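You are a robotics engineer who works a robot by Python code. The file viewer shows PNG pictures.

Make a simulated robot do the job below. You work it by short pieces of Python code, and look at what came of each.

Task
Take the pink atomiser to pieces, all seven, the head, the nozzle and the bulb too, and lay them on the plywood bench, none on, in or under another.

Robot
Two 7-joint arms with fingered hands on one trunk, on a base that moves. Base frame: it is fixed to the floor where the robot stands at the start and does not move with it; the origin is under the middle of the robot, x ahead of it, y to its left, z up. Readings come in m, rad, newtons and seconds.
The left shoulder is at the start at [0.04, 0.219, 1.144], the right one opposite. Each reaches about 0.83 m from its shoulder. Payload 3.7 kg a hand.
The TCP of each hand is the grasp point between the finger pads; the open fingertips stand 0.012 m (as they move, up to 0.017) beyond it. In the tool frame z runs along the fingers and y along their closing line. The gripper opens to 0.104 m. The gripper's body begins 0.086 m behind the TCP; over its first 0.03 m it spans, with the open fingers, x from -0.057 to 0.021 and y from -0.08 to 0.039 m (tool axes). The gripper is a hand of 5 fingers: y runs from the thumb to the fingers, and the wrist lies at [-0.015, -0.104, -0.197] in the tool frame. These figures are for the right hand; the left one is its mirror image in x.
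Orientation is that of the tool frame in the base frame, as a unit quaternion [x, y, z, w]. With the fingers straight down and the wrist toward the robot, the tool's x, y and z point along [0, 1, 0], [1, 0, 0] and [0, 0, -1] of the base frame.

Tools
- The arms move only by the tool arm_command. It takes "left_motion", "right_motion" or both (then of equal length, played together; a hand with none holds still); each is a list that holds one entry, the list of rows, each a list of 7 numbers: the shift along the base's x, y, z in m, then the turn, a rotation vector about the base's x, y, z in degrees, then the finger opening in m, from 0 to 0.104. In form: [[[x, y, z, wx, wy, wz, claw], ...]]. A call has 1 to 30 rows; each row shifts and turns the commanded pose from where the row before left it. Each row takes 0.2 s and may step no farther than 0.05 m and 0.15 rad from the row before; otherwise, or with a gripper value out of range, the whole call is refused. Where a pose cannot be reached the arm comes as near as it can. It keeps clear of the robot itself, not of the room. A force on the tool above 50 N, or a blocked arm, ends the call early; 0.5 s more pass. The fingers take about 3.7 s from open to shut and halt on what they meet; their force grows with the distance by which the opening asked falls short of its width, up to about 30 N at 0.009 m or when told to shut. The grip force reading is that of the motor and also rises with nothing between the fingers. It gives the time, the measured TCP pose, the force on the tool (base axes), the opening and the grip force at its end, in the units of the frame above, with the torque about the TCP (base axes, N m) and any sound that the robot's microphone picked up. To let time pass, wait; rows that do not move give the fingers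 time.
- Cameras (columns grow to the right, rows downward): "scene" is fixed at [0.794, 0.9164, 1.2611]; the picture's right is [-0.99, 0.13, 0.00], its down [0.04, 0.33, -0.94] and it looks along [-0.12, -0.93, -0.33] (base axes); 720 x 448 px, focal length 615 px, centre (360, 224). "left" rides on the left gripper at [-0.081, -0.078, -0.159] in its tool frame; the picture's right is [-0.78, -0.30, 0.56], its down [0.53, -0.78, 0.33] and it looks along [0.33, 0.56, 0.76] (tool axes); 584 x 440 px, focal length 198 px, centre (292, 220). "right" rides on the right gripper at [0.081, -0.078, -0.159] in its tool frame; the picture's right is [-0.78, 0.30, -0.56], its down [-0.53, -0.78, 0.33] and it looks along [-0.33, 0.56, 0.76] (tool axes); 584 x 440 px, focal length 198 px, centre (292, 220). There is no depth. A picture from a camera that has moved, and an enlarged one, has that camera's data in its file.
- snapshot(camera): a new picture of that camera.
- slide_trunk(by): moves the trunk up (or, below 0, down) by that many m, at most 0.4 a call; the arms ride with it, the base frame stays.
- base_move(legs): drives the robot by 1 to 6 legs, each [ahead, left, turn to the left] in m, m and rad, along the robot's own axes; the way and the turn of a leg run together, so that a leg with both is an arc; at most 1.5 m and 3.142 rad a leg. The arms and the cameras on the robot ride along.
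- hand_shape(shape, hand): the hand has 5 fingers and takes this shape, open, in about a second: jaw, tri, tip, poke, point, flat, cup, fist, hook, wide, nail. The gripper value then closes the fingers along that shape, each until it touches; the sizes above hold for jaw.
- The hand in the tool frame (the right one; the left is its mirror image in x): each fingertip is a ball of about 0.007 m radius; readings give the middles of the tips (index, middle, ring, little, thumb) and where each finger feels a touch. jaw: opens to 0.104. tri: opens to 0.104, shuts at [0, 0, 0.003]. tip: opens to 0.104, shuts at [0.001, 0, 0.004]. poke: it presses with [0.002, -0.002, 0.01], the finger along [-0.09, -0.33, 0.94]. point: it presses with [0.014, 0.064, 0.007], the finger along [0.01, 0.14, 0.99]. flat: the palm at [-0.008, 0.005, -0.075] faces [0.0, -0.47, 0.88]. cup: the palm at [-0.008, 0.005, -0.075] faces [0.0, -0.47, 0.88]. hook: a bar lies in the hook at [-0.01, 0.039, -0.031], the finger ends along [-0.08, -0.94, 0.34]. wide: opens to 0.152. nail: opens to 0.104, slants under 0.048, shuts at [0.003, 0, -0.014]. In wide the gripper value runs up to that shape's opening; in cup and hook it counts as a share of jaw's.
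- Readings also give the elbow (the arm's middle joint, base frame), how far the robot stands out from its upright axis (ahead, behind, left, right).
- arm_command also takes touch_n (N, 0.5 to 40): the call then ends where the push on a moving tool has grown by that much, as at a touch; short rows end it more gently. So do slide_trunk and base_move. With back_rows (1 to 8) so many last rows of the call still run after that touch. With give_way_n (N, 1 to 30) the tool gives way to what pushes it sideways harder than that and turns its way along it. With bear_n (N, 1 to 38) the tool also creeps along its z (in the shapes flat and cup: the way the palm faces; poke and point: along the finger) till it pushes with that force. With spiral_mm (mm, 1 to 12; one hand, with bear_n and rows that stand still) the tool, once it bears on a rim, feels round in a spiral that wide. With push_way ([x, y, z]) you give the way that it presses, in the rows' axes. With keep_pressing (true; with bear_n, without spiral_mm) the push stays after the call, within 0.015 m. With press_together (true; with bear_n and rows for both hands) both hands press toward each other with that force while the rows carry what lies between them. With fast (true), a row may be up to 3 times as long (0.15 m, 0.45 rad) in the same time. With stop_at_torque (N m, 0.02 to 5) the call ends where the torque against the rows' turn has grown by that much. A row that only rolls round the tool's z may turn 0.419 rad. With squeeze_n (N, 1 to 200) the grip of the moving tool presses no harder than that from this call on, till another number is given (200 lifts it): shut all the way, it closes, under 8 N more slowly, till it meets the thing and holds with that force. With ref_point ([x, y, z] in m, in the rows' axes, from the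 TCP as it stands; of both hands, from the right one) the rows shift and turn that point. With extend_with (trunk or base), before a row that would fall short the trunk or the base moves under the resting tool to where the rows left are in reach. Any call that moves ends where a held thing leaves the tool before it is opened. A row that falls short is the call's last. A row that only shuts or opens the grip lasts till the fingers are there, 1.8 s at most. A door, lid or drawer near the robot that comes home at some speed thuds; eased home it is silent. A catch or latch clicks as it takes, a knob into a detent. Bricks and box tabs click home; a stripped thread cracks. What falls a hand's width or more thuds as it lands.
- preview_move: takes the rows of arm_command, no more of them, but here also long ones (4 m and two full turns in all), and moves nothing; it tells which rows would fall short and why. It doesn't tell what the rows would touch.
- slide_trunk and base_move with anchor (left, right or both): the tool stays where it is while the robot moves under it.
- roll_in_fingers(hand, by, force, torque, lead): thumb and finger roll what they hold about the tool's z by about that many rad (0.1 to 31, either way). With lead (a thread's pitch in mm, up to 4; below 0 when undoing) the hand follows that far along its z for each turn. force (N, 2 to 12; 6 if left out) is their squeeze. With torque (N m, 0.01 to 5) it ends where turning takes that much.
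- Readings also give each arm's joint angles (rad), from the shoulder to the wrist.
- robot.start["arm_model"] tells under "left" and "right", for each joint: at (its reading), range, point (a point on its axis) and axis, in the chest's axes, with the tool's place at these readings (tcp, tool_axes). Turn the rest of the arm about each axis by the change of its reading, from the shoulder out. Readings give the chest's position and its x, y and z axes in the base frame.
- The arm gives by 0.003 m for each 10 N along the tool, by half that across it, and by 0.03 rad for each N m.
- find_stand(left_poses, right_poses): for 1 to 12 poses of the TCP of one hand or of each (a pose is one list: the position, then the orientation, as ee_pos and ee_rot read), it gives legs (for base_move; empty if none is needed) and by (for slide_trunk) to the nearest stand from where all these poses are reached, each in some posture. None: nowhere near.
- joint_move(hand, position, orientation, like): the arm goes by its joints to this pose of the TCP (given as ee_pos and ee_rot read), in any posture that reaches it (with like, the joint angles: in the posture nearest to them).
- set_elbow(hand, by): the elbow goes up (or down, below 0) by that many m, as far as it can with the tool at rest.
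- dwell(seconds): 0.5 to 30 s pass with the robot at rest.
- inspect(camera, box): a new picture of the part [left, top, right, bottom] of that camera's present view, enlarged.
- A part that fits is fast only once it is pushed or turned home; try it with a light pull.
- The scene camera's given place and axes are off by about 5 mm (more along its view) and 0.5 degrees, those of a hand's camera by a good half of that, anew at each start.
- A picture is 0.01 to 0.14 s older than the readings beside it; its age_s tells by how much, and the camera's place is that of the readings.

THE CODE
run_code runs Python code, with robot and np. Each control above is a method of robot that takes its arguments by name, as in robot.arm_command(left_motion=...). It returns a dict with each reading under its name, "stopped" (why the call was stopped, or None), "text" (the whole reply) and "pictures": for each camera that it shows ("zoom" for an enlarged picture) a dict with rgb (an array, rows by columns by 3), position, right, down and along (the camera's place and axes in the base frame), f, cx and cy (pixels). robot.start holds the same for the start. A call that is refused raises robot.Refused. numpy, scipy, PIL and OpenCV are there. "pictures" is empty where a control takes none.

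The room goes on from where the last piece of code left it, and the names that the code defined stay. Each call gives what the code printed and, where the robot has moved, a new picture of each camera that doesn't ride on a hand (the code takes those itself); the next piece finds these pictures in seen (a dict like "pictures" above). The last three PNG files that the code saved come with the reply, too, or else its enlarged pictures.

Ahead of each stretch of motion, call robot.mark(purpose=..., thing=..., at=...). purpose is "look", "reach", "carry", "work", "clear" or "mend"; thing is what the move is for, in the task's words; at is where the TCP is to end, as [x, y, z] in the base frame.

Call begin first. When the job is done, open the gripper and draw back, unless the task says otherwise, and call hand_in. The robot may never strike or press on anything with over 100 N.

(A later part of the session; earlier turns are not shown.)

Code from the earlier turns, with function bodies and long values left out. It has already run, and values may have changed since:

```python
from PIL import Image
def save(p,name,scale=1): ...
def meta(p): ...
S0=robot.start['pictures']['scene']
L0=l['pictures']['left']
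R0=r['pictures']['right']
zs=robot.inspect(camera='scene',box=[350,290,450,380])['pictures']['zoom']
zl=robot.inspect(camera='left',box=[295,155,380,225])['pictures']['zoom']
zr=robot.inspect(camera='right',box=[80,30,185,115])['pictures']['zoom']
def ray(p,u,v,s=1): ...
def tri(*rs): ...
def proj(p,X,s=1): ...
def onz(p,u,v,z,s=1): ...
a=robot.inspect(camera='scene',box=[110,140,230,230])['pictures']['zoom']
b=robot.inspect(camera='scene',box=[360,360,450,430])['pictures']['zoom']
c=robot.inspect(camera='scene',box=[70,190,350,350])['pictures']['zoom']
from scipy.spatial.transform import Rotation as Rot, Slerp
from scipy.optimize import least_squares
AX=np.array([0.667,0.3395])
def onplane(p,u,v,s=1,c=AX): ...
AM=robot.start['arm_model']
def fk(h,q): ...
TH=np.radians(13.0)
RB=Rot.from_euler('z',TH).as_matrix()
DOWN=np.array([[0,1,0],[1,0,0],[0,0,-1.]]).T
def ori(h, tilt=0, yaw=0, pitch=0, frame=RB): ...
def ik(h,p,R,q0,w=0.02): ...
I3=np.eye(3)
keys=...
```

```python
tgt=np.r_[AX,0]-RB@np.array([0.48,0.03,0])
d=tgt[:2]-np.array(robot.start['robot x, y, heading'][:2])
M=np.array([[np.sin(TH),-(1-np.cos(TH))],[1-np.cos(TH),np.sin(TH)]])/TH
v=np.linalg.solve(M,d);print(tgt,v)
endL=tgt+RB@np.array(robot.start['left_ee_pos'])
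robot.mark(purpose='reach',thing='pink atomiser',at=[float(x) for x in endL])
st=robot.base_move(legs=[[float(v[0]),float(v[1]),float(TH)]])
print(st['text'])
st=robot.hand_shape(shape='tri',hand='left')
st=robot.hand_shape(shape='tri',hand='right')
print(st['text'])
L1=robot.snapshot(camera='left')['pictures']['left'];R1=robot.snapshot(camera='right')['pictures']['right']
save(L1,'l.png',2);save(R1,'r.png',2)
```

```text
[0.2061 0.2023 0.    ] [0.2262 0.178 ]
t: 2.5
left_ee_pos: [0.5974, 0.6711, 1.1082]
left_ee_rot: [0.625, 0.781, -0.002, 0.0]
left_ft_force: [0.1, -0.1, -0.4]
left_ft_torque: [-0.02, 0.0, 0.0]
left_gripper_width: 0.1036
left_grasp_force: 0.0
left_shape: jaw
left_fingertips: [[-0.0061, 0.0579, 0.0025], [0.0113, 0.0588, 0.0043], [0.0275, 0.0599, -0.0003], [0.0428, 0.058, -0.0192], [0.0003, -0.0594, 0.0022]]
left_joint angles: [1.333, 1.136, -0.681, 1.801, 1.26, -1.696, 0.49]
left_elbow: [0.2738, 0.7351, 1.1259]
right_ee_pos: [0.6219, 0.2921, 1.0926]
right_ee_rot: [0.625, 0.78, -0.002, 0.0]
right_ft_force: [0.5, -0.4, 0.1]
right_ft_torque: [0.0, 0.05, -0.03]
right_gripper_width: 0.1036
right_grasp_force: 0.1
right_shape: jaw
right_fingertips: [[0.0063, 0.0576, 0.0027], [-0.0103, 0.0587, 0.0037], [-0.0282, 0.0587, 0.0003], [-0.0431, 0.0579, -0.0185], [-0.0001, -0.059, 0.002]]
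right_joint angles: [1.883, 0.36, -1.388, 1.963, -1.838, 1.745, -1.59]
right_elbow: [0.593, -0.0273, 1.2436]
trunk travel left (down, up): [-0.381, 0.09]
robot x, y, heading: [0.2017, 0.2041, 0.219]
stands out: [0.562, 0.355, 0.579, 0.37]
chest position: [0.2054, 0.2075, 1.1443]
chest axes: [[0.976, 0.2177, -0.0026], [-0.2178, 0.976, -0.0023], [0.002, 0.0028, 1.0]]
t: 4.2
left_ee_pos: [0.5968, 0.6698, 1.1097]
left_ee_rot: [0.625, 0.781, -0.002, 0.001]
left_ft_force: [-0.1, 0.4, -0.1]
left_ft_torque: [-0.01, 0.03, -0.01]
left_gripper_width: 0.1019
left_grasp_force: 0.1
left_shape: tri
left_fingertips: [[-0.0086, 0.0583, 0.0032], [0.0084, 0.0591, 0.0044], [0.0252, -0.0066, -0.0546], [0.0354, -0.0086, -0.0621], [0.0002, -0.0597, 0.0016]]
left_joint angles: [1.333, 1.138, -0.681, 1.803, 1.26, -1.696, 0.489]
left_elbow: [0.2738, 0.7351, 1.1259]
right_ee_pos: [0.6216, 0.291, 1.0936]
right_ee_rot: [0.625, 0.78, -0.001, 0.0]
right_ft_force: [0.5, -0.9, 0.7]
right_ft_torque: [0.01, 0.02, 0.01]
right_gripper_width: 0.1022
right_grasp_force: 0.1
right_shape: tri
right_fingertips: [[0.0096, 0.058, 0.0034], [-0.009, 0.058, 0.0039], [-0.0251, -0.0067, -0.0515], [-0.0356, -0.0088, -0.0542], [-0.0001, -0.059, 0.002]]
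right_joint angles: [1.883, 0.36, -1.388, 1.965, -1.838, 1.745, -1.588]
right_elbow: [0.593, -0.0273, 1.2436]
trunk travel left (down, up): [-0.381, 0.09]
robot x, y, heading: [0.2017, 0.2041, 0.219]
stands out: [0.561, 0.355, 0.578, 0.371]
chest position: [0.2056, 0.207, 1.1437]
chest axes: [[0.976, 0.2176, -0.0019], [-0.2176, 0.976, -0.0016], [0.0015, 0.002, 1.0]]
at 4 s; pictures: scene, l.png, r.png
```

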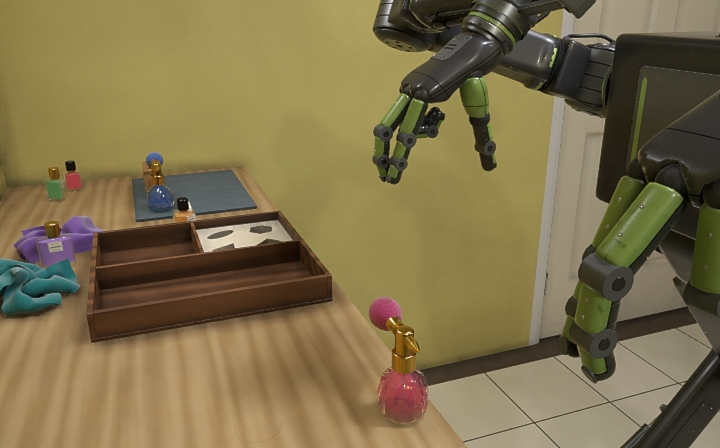

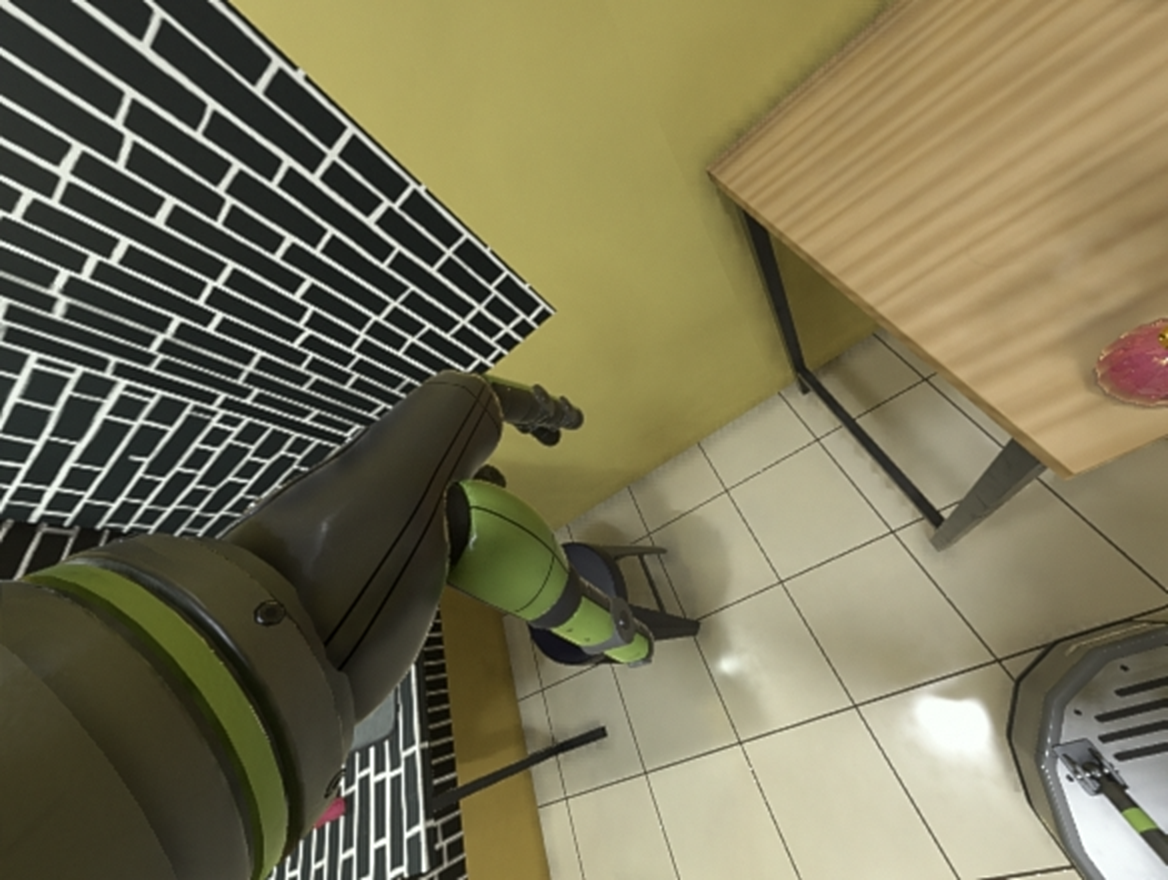

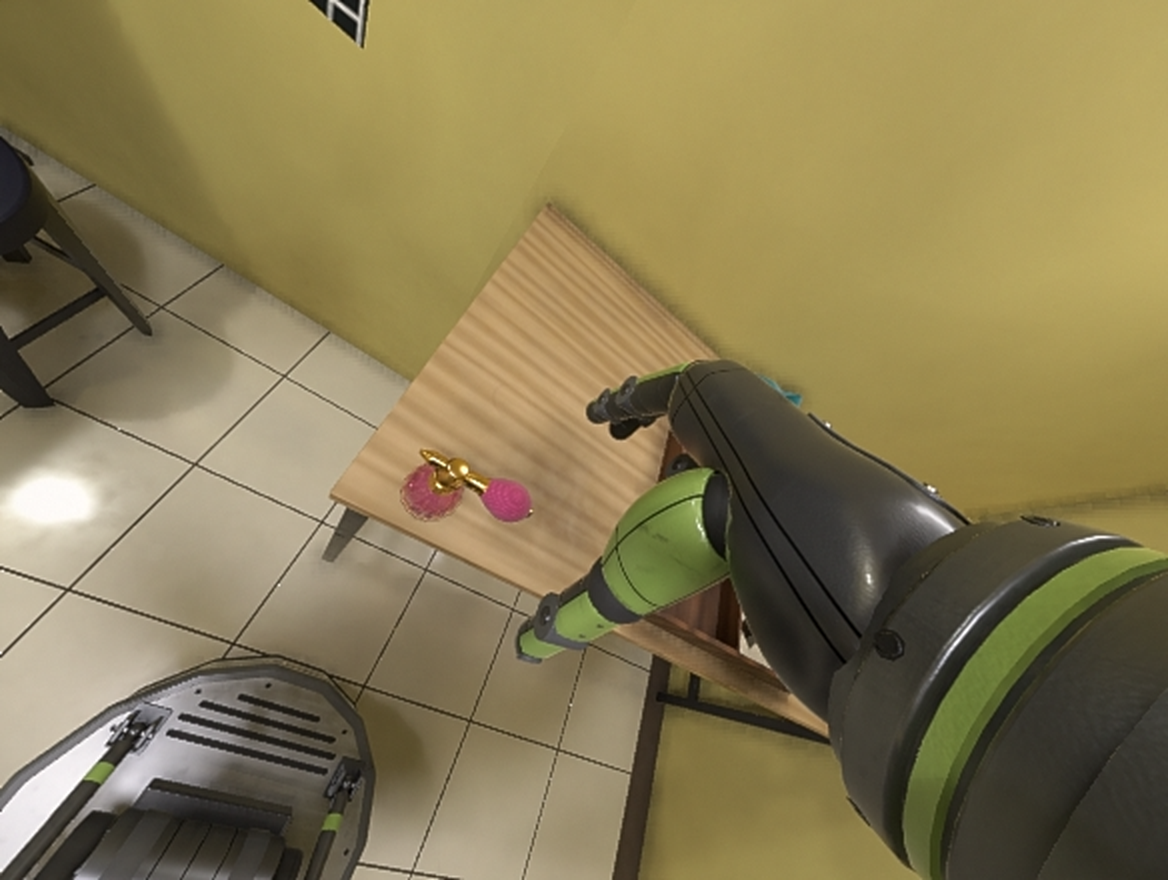

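```python
def pose(h,s=None):
    s=s or st
    return np.array(s[h+'_ee_pos']),Rot.from_quat(s[h+'_ee_rot']).as_matrix()
def tips(h,s=None):
    s=s or st;p,R=pose(h,s);return np.array(s[h+'_fingertips'])@R.T+p
def chest(s=None):
    s=s or st;return np.array(s['chest position']),np.array(s['chest axes']).T
def W(x,y,z): return np.r_[AX,0]+RB@np.array([x,y,z])
def B(p): return (np.array(p)-np.r_[AX,0])@RB
SZ={'scene':(720,448),'left':(584,440),'right':(584,440)}
def snap(c): return robot.snapshot(camera=c)['pictures'][c]
def zoom(c,X,k=6):
    p=snap(c);u,v=proj(p,X);w,h=SZ[c];a,b_=w/k/2,h/k/2
    u=np.clip(u,a,w-a);v=np.clip(v,b_,h-b_)
    return robot.inspect(camera=c,box=[int(round(u-a)),int(round(v-b_)),int(round(u+a)),int(round(v+b_))])['pictures']['zoom']
from PIL import ImageDraw
def draw(p,name,balls=(),pts=(),s=2,lines=()):
    im=Image.fromarray(np.asarray(p['rgb']).astype(np.uint8));im=im.resize((int(im.width*s),int(im.height*s)),Image.LANCZOS);D=ImageDraw.Draw(im)
    for X,r_ in balls:
        o=np.array(p['position']);d=np.array(X)-o;d/=np.linalg.norm(d);e1=np.cross(d,[0.1,0.2,1]);e1/=np.linalg.norm(e1);e2=np.cross(d,e1)
        for a in np.linspace(0,2*np.pi,60):
            u,v=proj(p,X+r_*(np.cos(a)*e1+np.sin(a)*e2),s);D.ellipse([u-1,v-1,u+1,v+1],fill=(0,255,255))
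    for X in pts:
        u,v=proj(p,X,s);D.line([u-6,v,u+6,v],fill=(0,0,255));D.line([u,v-6,u,v+6],fill=(0,0,255))
    for Ls in lines:
        D.line([tuple(proj(p,X,s)) for X in Ls],fill=(0,255,255))
    im.save(name);return im
zr1=zoom('right',W(0,-0.015,0.9));save(zr1,'zr.png',2)
zs1=zoom('scene',pose('right')[0],4);draw(zs1,'zs.png',[(t,0.007) for t in tips('right')]);st1=st
zs2=robot.inspect(camera='scene',box=[360,0,640,190])['pictures']['zoom'];draw(zs2,'zs2.png',pts=[R1['position']])
cp,cR=chest()
Pg=W(0,-0.16,1.03);Rg=ori('right',45,0)
qg,e,m=ik('right',cR.T@(Pg-cp),cR.T@Rg,np.array([1.2,.7,-1.2,1.9,.8,-1,1.4]));print(qg,e,m)
q0=np.array(st['right_joint angles'])
for s_ in np.linspace(0,1,9):
    a,Rr,pts=fk('right',q0+(qg-q0)*s_);print(B(cR@a+cp),B(cR@pts[3]+cp))
```

```text
[ 1.1135  1.0852 -0.9653  2.0755  1.3148 -0.881   1.2206] 5.013735896590215e-05 0.43775483868290177
[-0.0569 -0.0391  1.0944] [-0.1559 -0.342   1.241 ]
[-0.1298  0.0199  1.0837] [-0.158  -0.3693  1.2119]
[-0.1765  0.06    1.1413] [-0.1653 -0.3956  1.1836]
[-0.1618  0.0654  1.2237] [-0.1777 -0.4207  1.1573]
[-0.0929  0.0351  1.2759] [-0.1947 -0.4443  1.1338]
[-0.0092 -0.0182  1.2668] [-0.2156 -0.4663  1.114 ]
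[ 0.0463 -0.0763  1.2018] [-0.2398 -0.4864  1.0985]
[ 0.0496 -0.1251  1.1112] [-0.2664 -0.5045  1.088 ]
[-0.   -0.16  1.03] [-0.2944 -0.5205  1.0827]
at 4 s; pictures: zr.png, zs.png, zs2.png
```

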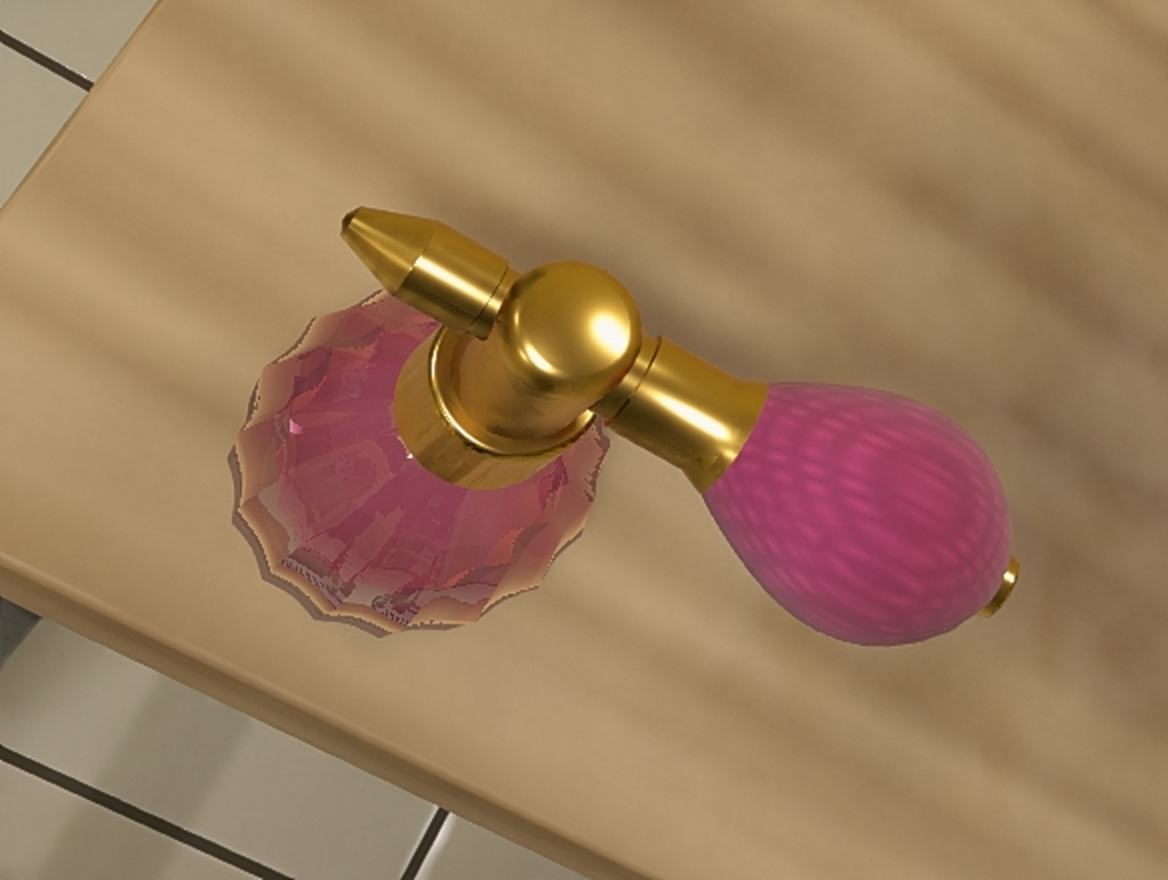

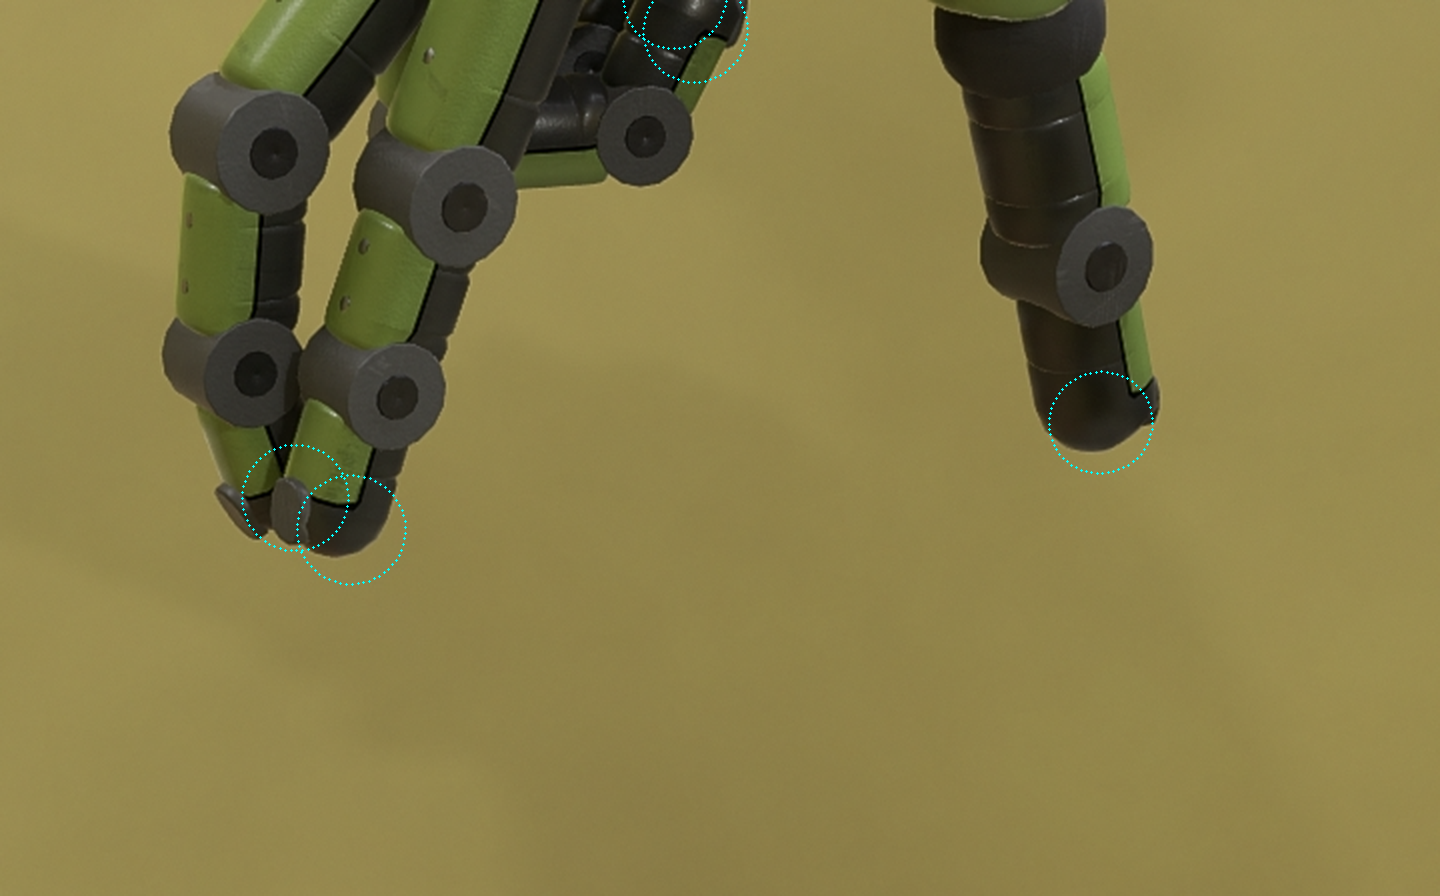

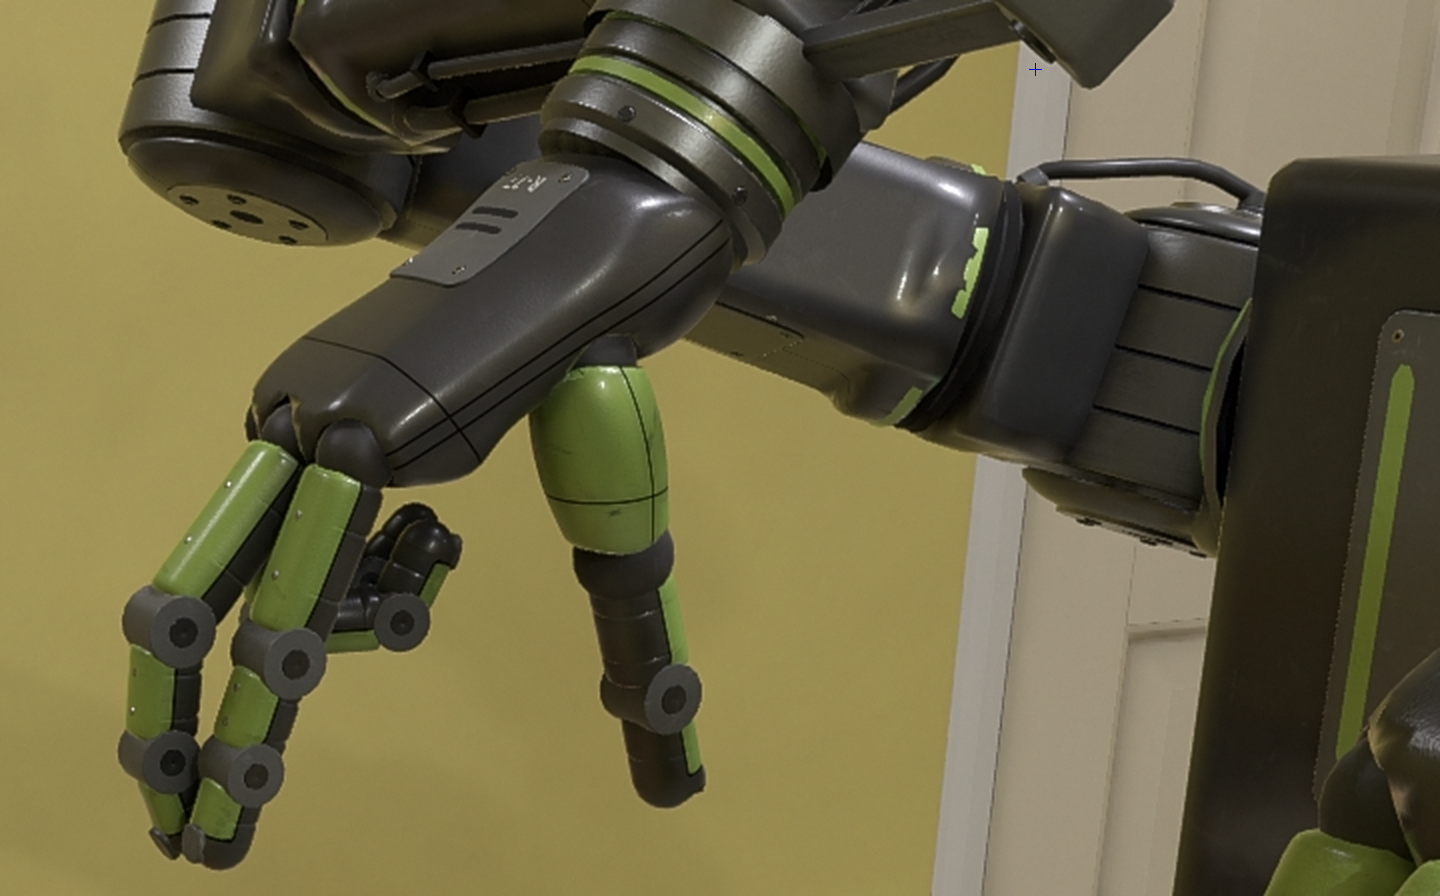

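```python
CL={'left':0.104,'right':0.104}
def path(h,wps,start=None):
    # wps: list of (pos,R,claw); returns a function of s in 0..1 through the waypoints, with rounded corners
    p,R=start or pose(h);P=[p];Rs=[R];C=[CL[h]]
    for a,b_,c in wps:
        P.append(np.array(a,float) if a is not None else P[-1]);Rs.append(b_ if b_ is not None else Rs[-1]);C.append(c if c is not None else C[-1])
    Ls=[max(np.linalg.norm(P[i+1]-P[i])/0.05,Rot.from_matrix(Rs[i+1]@Rs[i].T).magnitude()/0.15,1e-4) for i in range(len(P)-1)]
    T=np.r_[0,np.cumsum(Ls)];L=T[-1];T/=L
    sl=Slerp(T,Rot.from_matrix(np.array(Rs)));P=np.array(P)
    def f(s):
        s=float(np.clip(s,0,1));return np.array([np.interp(s,T,P[:,i]) for i in range(3)]),sl(s).as_matrix(),float(np.interp(s,T,C))
    return f,L
def ease(t,a=0.25):
    v=1/(1-a)
    return v*t*t/(2*a) if t<a else (1-v*(1-t)**2/(2*a) if t>1-a else v*(t-a/2))
def rows_of(f,n,smooth=True):
    out=[];p0,R0_,_=f(0)
    for i in range(1,n+1):
        p,R,c=f(ease(i/n) if smooth else i/n)
        out.append([float(x) for x in np.r_[p-p0,Rot.from_matrix(R@R0_.T).as_rotvec(degrees=True),np.clip(c,0,0.104)]]);p0,R0_=p,R
    return out
def show(s=None):
    s=s or st
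    print('t',s['t'],'stopped:',s['stopped'])
    for h in ('left','right'):
        print(' ',h,'B',B(s[h+'_ee_pos']),'F(bench)',np.round(np.array(s[h+'_ft_force'])@RB,1),'T',np.round(np.array(s[h+'_ft_torque'])@RB,2),'w',s[h+'_gripper_width'],'g',s[h+'_grasp_force'],'q',s[h+'_joint angles'])
    skip=('t:','left_ee','right_ee','left_ft_force:','right_ft_force:','left_ft_torque:','right_ft_torque:','left_grip','right_grip','left_grasp','right_grasp','left_shape','right_shape','left_fingertips','right_fingertips','left_joint','right_joint','left_elbow','right_elbow','trunk travel','robot x','stands out','chest ')
    for ln in s['text'].split('\n'):
        if not ln.startswith(skip): print('  |',ln)
def plan(left=None,right=None,n=None,smooth=True):
    fs={h:path(h,w) for h,w in (('left',left),('right',right)) if w is not None}
    need=int(np.ceil(max(L for _,L in fs.values())*(1.36 if smooth else 1.02)))
    n=max(n or 0,need,1)
    return {h+'_motion':[rows_of(f,n,smooth)] for h,(f,_) in fs.items()}
def run(m,quiet=False,**kw):
    global st
    st=robot.arm_command(**m,**kw)
    for h in ('left','right'):
        if h+'_motion' in m: CL[h]=m[h+'_motion'][0][-1][6]
    if not quiet: show()
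    return st
def go(left=None,right=None,n=None,smooth=True,quiet=False,**kw): return run(plan(left,right,n,smooth),quiet,**kw)
def mark(pu,th,at): robot.mark(purpose=pu,thing=th,at=[float(x) for x in at])
RLh=ori('left',22,0);RRb=ori('right',50,0)
gL=W(0,0,0.920)-RLh@np.array([0,0.0008,0.003]);gR=W(0,-0.052,0.9227)-RRb@np.array([0,0.0007,0.003])
m=plan(left=[(gL-0.045*RLh[:,2],RLh,0.05)],right=[(gR-0.055*RRb[:,2],RRb,0.066)],n=14)
print(robot.preview_move(**m)['text'])
```

```text
every row is in reach
left fingertips at the last pose, as now bent (base frame): [[0.72, 0.359, 0.967], [0.717, 0.375, 0.96], [0.645, 0.396, 1.008], [0.641, 0.409, 1.011], [0.603, 0.341, 0.965]]
right fingertips at the last pose, as now bent (base frame): [[0.742, 0.265, 0.966], [0.745, 0.255, 0.951], [0.692, 0.189, 0.975], [0.693, 0.179, 0.969], [0.629, 0.233, 0.96]]
at 4 s; pictures: scene
```

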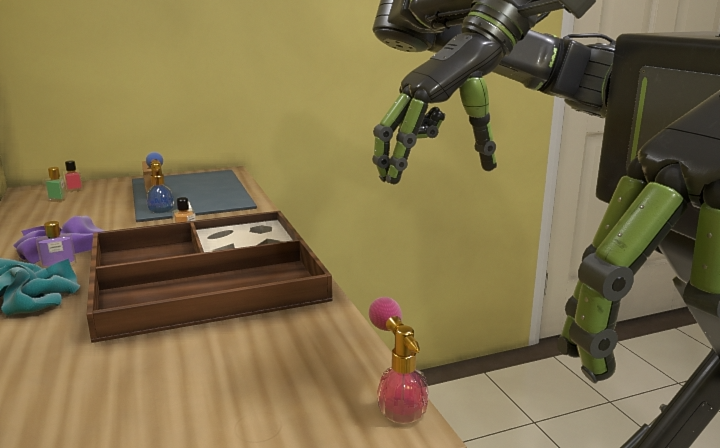

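```python
mark('reach','head of the pink atomiser',gL)
run(m)
st2=st
zl2=zoom('left',W(0,-0.015,0.915),5);zr2=zoom('right',W(0,-0.02,0.915),5)
draw(zl2,'zl.png',[(t,0.007) for t in np.r_[tips('left'),tips('right')]]);draw(zr2,'zr.png',[(t,0.007) for t in np.r_[tips('left'),tips('right')]])
zs2=zoom('scene',W(0,-0.0,0.94),5);draw(zs2,'zs.png',[(t,0.007) for t in np.r_[tips('left'),tips('right')]])
```

```text
t 8.2 stopped: None
  left B [-0.003   0.0163  0.9668] F(bench) [-0.   0.8  0.2] T [ 0.01 -0.    0.01] w 0.0507 g 0.1 q [1.042, 0.593, -0.935, 2.084, 0.792, -1.503, 1.312]
  right B [-0.0027 -0.0965  0.9616] F(bench) [-0.2 -0.5  0.4] T [ 0.   -0.04 -0.02] w 0.0674 g 0.1 q [1.168, 0.991, -1.319, 2.089, -2.196, 0.623, -1.58]
  | left joints allow a turn about the tool's z of: [3.84, -1.92]
  | right joints allow a turn about the tool's z of: [6.283, -0.349]
at 8 s; pictures: scene, zl.png, zr.png, zs.png
```

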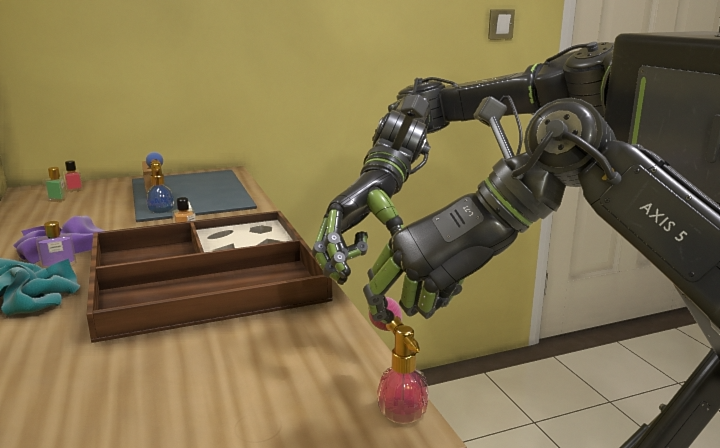

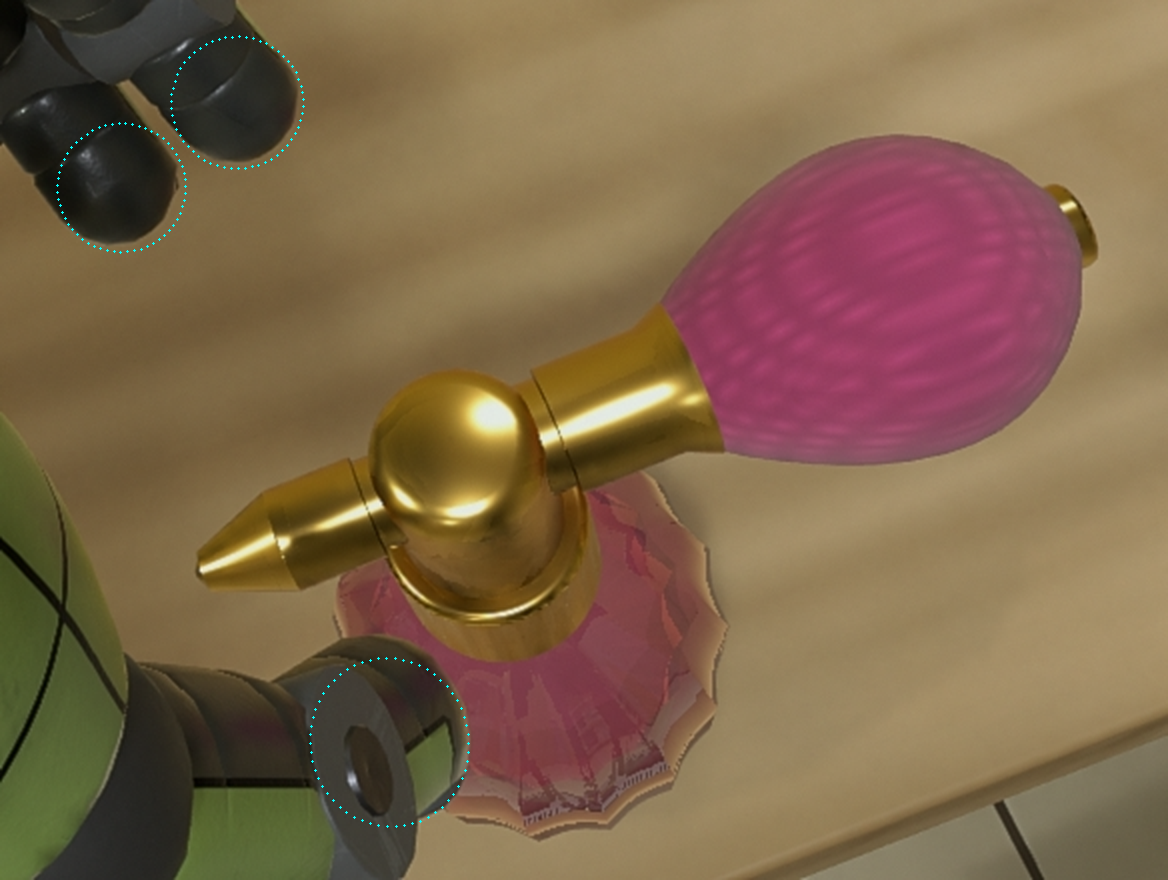

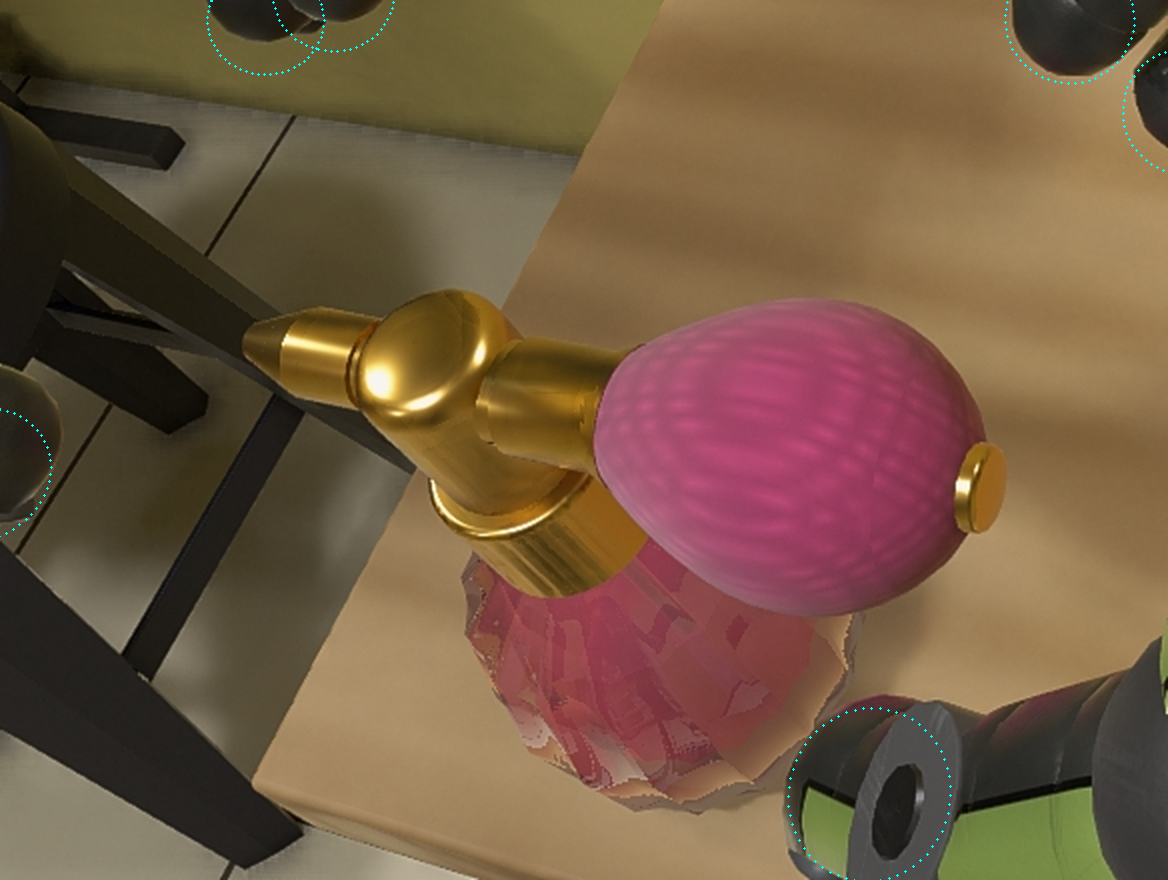

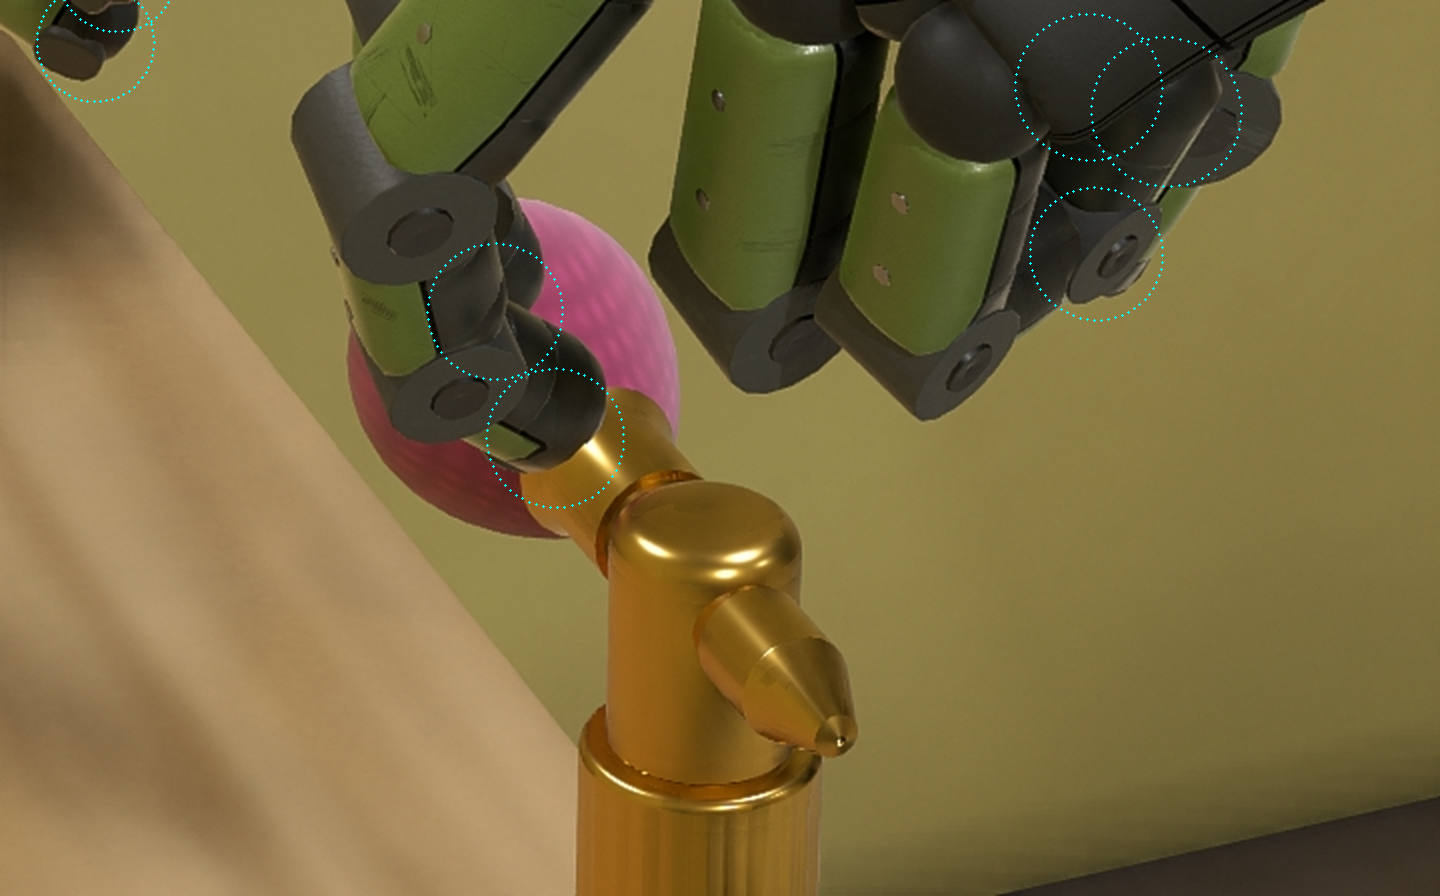

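```python
def corr(p,c):
    A=np.array([p['right'],p['down'],p['along']],float).T
    U,_,Vt=np.linalg.svd(A);A=U@Vt
    A2=A@Rot.from_rotvec(c[3:6]).as_matrix();q=dict(p);q['position']=np.array(p['position'])+A@c[:3]
    q['right'],q['down'],q['along']=A2.T;return q
views={'zs':(zs,'scene'),'zl':(zl,'left'),'zr':(zr,'right'),'zr1':(zr1,'right'),'zl2':(zl2,'left'),'zr2':(zr2,'right'),'zs1':(zs1,'scene'),'zs2':(zs2,'scene')}
PT={'apex':{'zs':(898,613),'zl':(314,624),'zr':(199,108),'zr1':(347,215),'zl2':(196,572),'zr2':(245,342)},
'cap':{'zr':(973,569),'zr2':(987,488),'zl2':(1080,222),'zr1':(1004,589),'zl':(790,147)}}
CI={'neck':{'zs':[(581,345),(600,297),(630,270),(672,257),(712,272),(733,305)],'zl':[(538,323),(575,353),(616,398)],'zr':[(672,331),(648,363),(637,405),(639,430)],'zr1':[(769,382),(751,435),(704,493)],'zl2':[(663,304),(700,370),(725,451)],'zr2':[(643,345),(606,388),(594,435)]},
'cb':{'zs':[(660,803),(705,826),(762,833),(820,823),(862,798)],'zl':[(500,630),(540,642),(585,620),(612,570)],'zr':[(420,502),(470,529),(535,540),(570,528)],'zr1':[(394,405),(415,460),(480,490),(525,480)],'zl2':[(445,645),(505,661),(560,645),(595,595)],'zr2':[(520,587),(560,598),(605,580),(640,550)]},
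'ns':{'zr':[(349,220),(358,188),(374,174)],'zr1':[(508,265),(494,298),(468,332)],'zl2':[(350,460),(368,510),(387,554)]},
'bs':{'zr1':[(661,338),(643,380),(606,421)],'zl2':[(531,371),(556,425),(578,484)],'zl':[(474,404),(505,432),(536,462)]}}
TP=[('zl2',tips('left',st2)[0],(235,98)),('zl2',tips('left',st2)[1],(115,181)),('zr2',tips('right',st2)[0],(1074,13)),('zr2',tips('left',st2)[1],(264,-13)),
('zs1',tips('right',st1)[0],(337,503)),('zs1',tips('right',st1)[4],(1090,397)),('zs2',tips('left',st2)[1],(540,403))]
ang=np.linspace(0,2*np.pi,721)
def unpack(x): return {'scene':x[0:6],'left':x[6:12],'right':x[12:18]},x[18:]
def cdist(o,d,C):
    V=C-o;V=V-np.outer(V@d,d);i=np.argmin((V**2).sum(1));t=V[(i+1)%720]-V[(i-1)%720];t/=np.linalg.norm(t)
    return np.cross(V[i],t)@d
def resid(x,verbose=False):
    cs,g=unpack(x);ax,ay,yaw,za,la,lc,ln,rn,zc,rc,lns,rns,lbs,rbs=g
    u=np.array([-np.sin(yaw),np.cos(yaw),0]);w=np.array([np.cos(yaw),np.sin(yaw),0]);Z=np.array([0,0,1.]);c=np.array([ax,ay,za])
    V={k:corr(p,cs[n]) for k,(p,n) in views.items()};out=[]
    def pt(k,X,uv,sg):
        o,d=ray(V[k],*uv,2);e=np.cross(X-o,d);out.extend(e/sg)
        if verbose: print(k,round(np.linalg.norm(e)*1000,2),end='; ')
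    for nm,X in (('apex',c+la*u),('cap',c+lc*u)):
        for k,uv in PT[nm].items(): pt(k,X,uv,0.0005)
    for k,X,uv in TP: pt(k,X,uv,0.0006)
    circ=lambda c0,r_,a,b_:c0+r_*(np.outer(np.cos(ang),a)+np.outer(np.sin(ang),b_))
    for nm,C in (('neck',circ(c+ln*u,rn,w,Z)),('cb',circ(np.array([ax,ay,zc]),rc,u,w)),('ns',circ(c+lns*u,rns,w,Z)),('bs',circ(c+lbs*u,rbs,w,Z))):
        for k,L_ in CI[nm].items():
            for uv in L_: out.append(cdist(*ray(V[k],*uv,2),C)/0.0005)
    out.extend(cs['scene']/np.array([.004,.004,.008,.007,.007,.007]))
    for h in ('left','right'): out.extend(cs[h]/np.array([.002,.002,.004,.004,.004,.004]))
    return np.array(out)
x0=np.r_[np.zeros(18),.667,.3395,TH,.9227,.033,-.076,-.028,.009,.883,.0134,.013,.006,-.013,.007]
sol=least_squares(resid,x0,x_scale=0.001,loss='soft_l1');CS,G=unpack(sol.x);print(CS,G,sol.cost);resid(sol.x,True)
print();print(np.sqrt(np.diag(np.linalg.inv(sol.jac.T@sol.jac))))
```

```text
{'scene': array([ 0.0006,  0.0027,  0.0062, -0.0001,  0.0028,  0.0001]), 'left': array([ 0.0008,  0.0007, -0.002 ,  0.0033, -0.0025,  0.0008]), 'right': array([ 0.0004,  0.0007,  0.0016, -0.0073, -0.0086,  0.0067])} [ 0.6663  0.3389  0.2243  0.9216  0.034  -0.0772 -0.0289  0.0092  0.8824  0.0131  0.0117  0.0065 -0.0122  0.0077] 26.652244334261937
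zs 0.59; zl 0.26; zr 0.96; zr1 1.19; zl2 0.46; zr2 0.76; zr 0.19; zr2 0.3; zl2 0.1; zr1 0.55; zl 0.21; zl2 0.42; zl2 0.85; zr2 1.91; zr2 2.93; zs1 0.27; zs1 0.33; zs2 1.78; 
[0.0028 0.0032 0.0023 0.0047 0.0043 0.0031 0.0007 0.0008 0.0014 0.0022 0.0021 0.003  0.0009 0.0011 0.0015 0.0031 0.0035 0.0014 0.0005 0.0005 0.0041 0.0005
 0.0004 0.0004 0.0003 0.0002 0.0006 0.0003 0.0003 0.0008 0.0003 0.0006]
at 8 s; pictures: none, as the robot has not moved
```

```python
print(st['chest position'],st['chest axes'],st['robot x, y, heading'])
PE=['zl','zr','zr1','zl2','zr2'];TPown=['zl2','zl2','zr2','zl2','zr1','zr1','zl2']
views0=dict(views);TP0=list(TP)
def resid2(x,verbose=False):
    global views,TP
    e={k:x[32+3*i:35+3*i] for i,k in enumerate(PE)}
    views={k:(dict(p,position=np.array(p['position'])+e.get(k,0)),n) for k,(p,n) in views0.items()}
    TP=[(k,X+e[o],uv) for (k,X,uv),o in zip(TP0,TPown)]
    return np.r_[resid(x[:32],verbose),x[32:]/0.001]
sol2=least_squares(resid2,np.r_[sol.x,np.zeros(15)],x_scale=0.001);CS,G=unpack(sol2.x[:32]);print(CS,G,sol2.cost);resid2(sol2.x,True)
print();print({k:sol2.x[32+3*i:35+3*i] for i,k in enumerate(PE)})
s_=robot.snapshot(camera='left');print(s_['text'])
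print(st['left_fingertips'],st['right_fingertips'])
for h,Rw in (('left',RLh),('right',RRb)): print(Rot.from_matrix(pose(h)[1]@Rw.T).as_rotvec())
for h,p_ in (('left',zl2),('right',zr2)): print((np.array(p_['position'])-pose(h)[0])@pose(h)[1])
for h,p_ in (('left',zl),('right',zr)): print((np.array(p_['position'])-pose(h,robot.start)[0])@pose(h,robot.start)[1])
```

```text
[0.2053, 0.205, 1.1435] [[0.976, 0.2176, -0.0019], [-0.2176, 0.976, 0.0004], [0.002, 0.0, 1.0]] [0.2017, 0.2041, 0.219]
{'scene': array([ 0.0018,  0.0017,  0.0026, -0.0021,  0.0011,  0.0085]), 'left': array([ 0.0008,  0.0008, -0.0018,  0.0016, -0.0009,  0.0006]), 'right': array([-0.0006,  0.0003,  0.0012, -0.0051, -0.0032,  0.0006])} [ 0.6671  0.339   0.2259  0.9201  0.0343 -0.0774 -0.0289  0.0093  0.8805  0.0132  0.012   0.0061 -0.0118  0.0074] 17.522777151011933
zs 0.57; zl 0.25; zr 0.49; zr1 0.59; zl2 0.19; zr2 0.53; zr 0.22; zr2 0.24; zl2 0.28; zr1 0.39; zl 0.23; zl2 0.35; zl2 0.33; zr2 1.14; zr2 0.88; zs1 0.87; zs1 0.4; zs2 0.38; 
{'zl': array([ 0.0004, -0.    ,  0.0006]), 'zr': array([ 0.0006, -0.0006,  0.    ]), 'zr1': array([-0.0012,  0.0008, -0.0007]), 'zl2': array([0.0005, 0.0003, 0.0011]), 'zr2': array([-0.0001, -0.0005, -0.0009])}
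taken
[[-0.0076, 0.033, 0.0041], [0.0093, 0.0326, 0.0049], [0.0252, -0.0066, -0.0546], [0.0363, -0.0077, -0.0624], [-0.0004, -0.0333, 0.0029]] [[0.0083, 0.0407, 0.0038], [-0.0093, 0.0398, 0.0046], [-0.0249, -0.007, -0.0557], [-0.0368, -0.0087, -0.061], [0.0005, -0.0407, 0.0031]]
[ 0.0031  0.0003 -0.0045]
[-0.0046  0.0001  0.0032]
[-0.0814 -0.0765 -0.1598]
[ 0.0809 -0.0787 -0.1588]
[-0.0816 -0.0776 -0.1586]
[ 0.0831 -0.0795 -0.1589]
at 8 s; pictures: none, as the robot has not moved
```

```python
AX=np.array([0.6668,0.3390]);ZA=0.9207
def cz(c,X,k=6): return corr(zoom(c,X,k),CS[c])
def alltips(): return [(t,0.007) for t in np.r_[tips('left')[[0,1,4]],tips('right')[[0,1,4]]]]
def look(X,k=5,ks=5,balls=True,pts=(),lines=(),s=1.6):
    global VL,VR,VS
    VL=cz('left',X,k);VR=cz('right',X,k);VS=cz('scene',X,ks)
    for p,n in ((VL,'zl.png'),(VR,'zr.png'),(VS,'zs.png')): draw(p,n,alltips() if balls else (),pts,s,lines)
gL=W(0,0,0.9185)-RLh@np.array([0,0.0008,0.0035]);gR=W(0,-0.052,ZA+0.0005)-RRb@np.array([0,0.0004,0.0037])
mark('reach','head and bulb of the pink atomiser',gL)
go(left=[(gL,RLh,0.034)],right=[(gR,RRb,0.052)],n=7)
look(W(0,-0.02,0.92))
```

```text
t 10.1 stopped: None
  left B [-0.0003  0.0025  0.9225] F(bench) [-0.2  0.4  0.1] T [-0.   -0.02 -0.03] w 0.0349 g 0.0 q [0.958, 0.56, -0.998, 2.049, 0.674, -1.428, 1.323]
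  right B [-0.0001 -0.0562  0.9221] F(bench) [ 0.3 -0.6 -1. ] T [-0.01  0.02 -0.03] w 0.0514 g 0.0 q [1.047, 0.85, -1.304, 2.042, -2.431, 0.651, -1.45]
  | left joints allow a turn about the tool's z of: [3.84, -1.92]
  | right joints allow a turn about the tool's z of: [5.585, -2.618]
at 10 s; pictures: scene, zl.png, zr.png, zs.png
```

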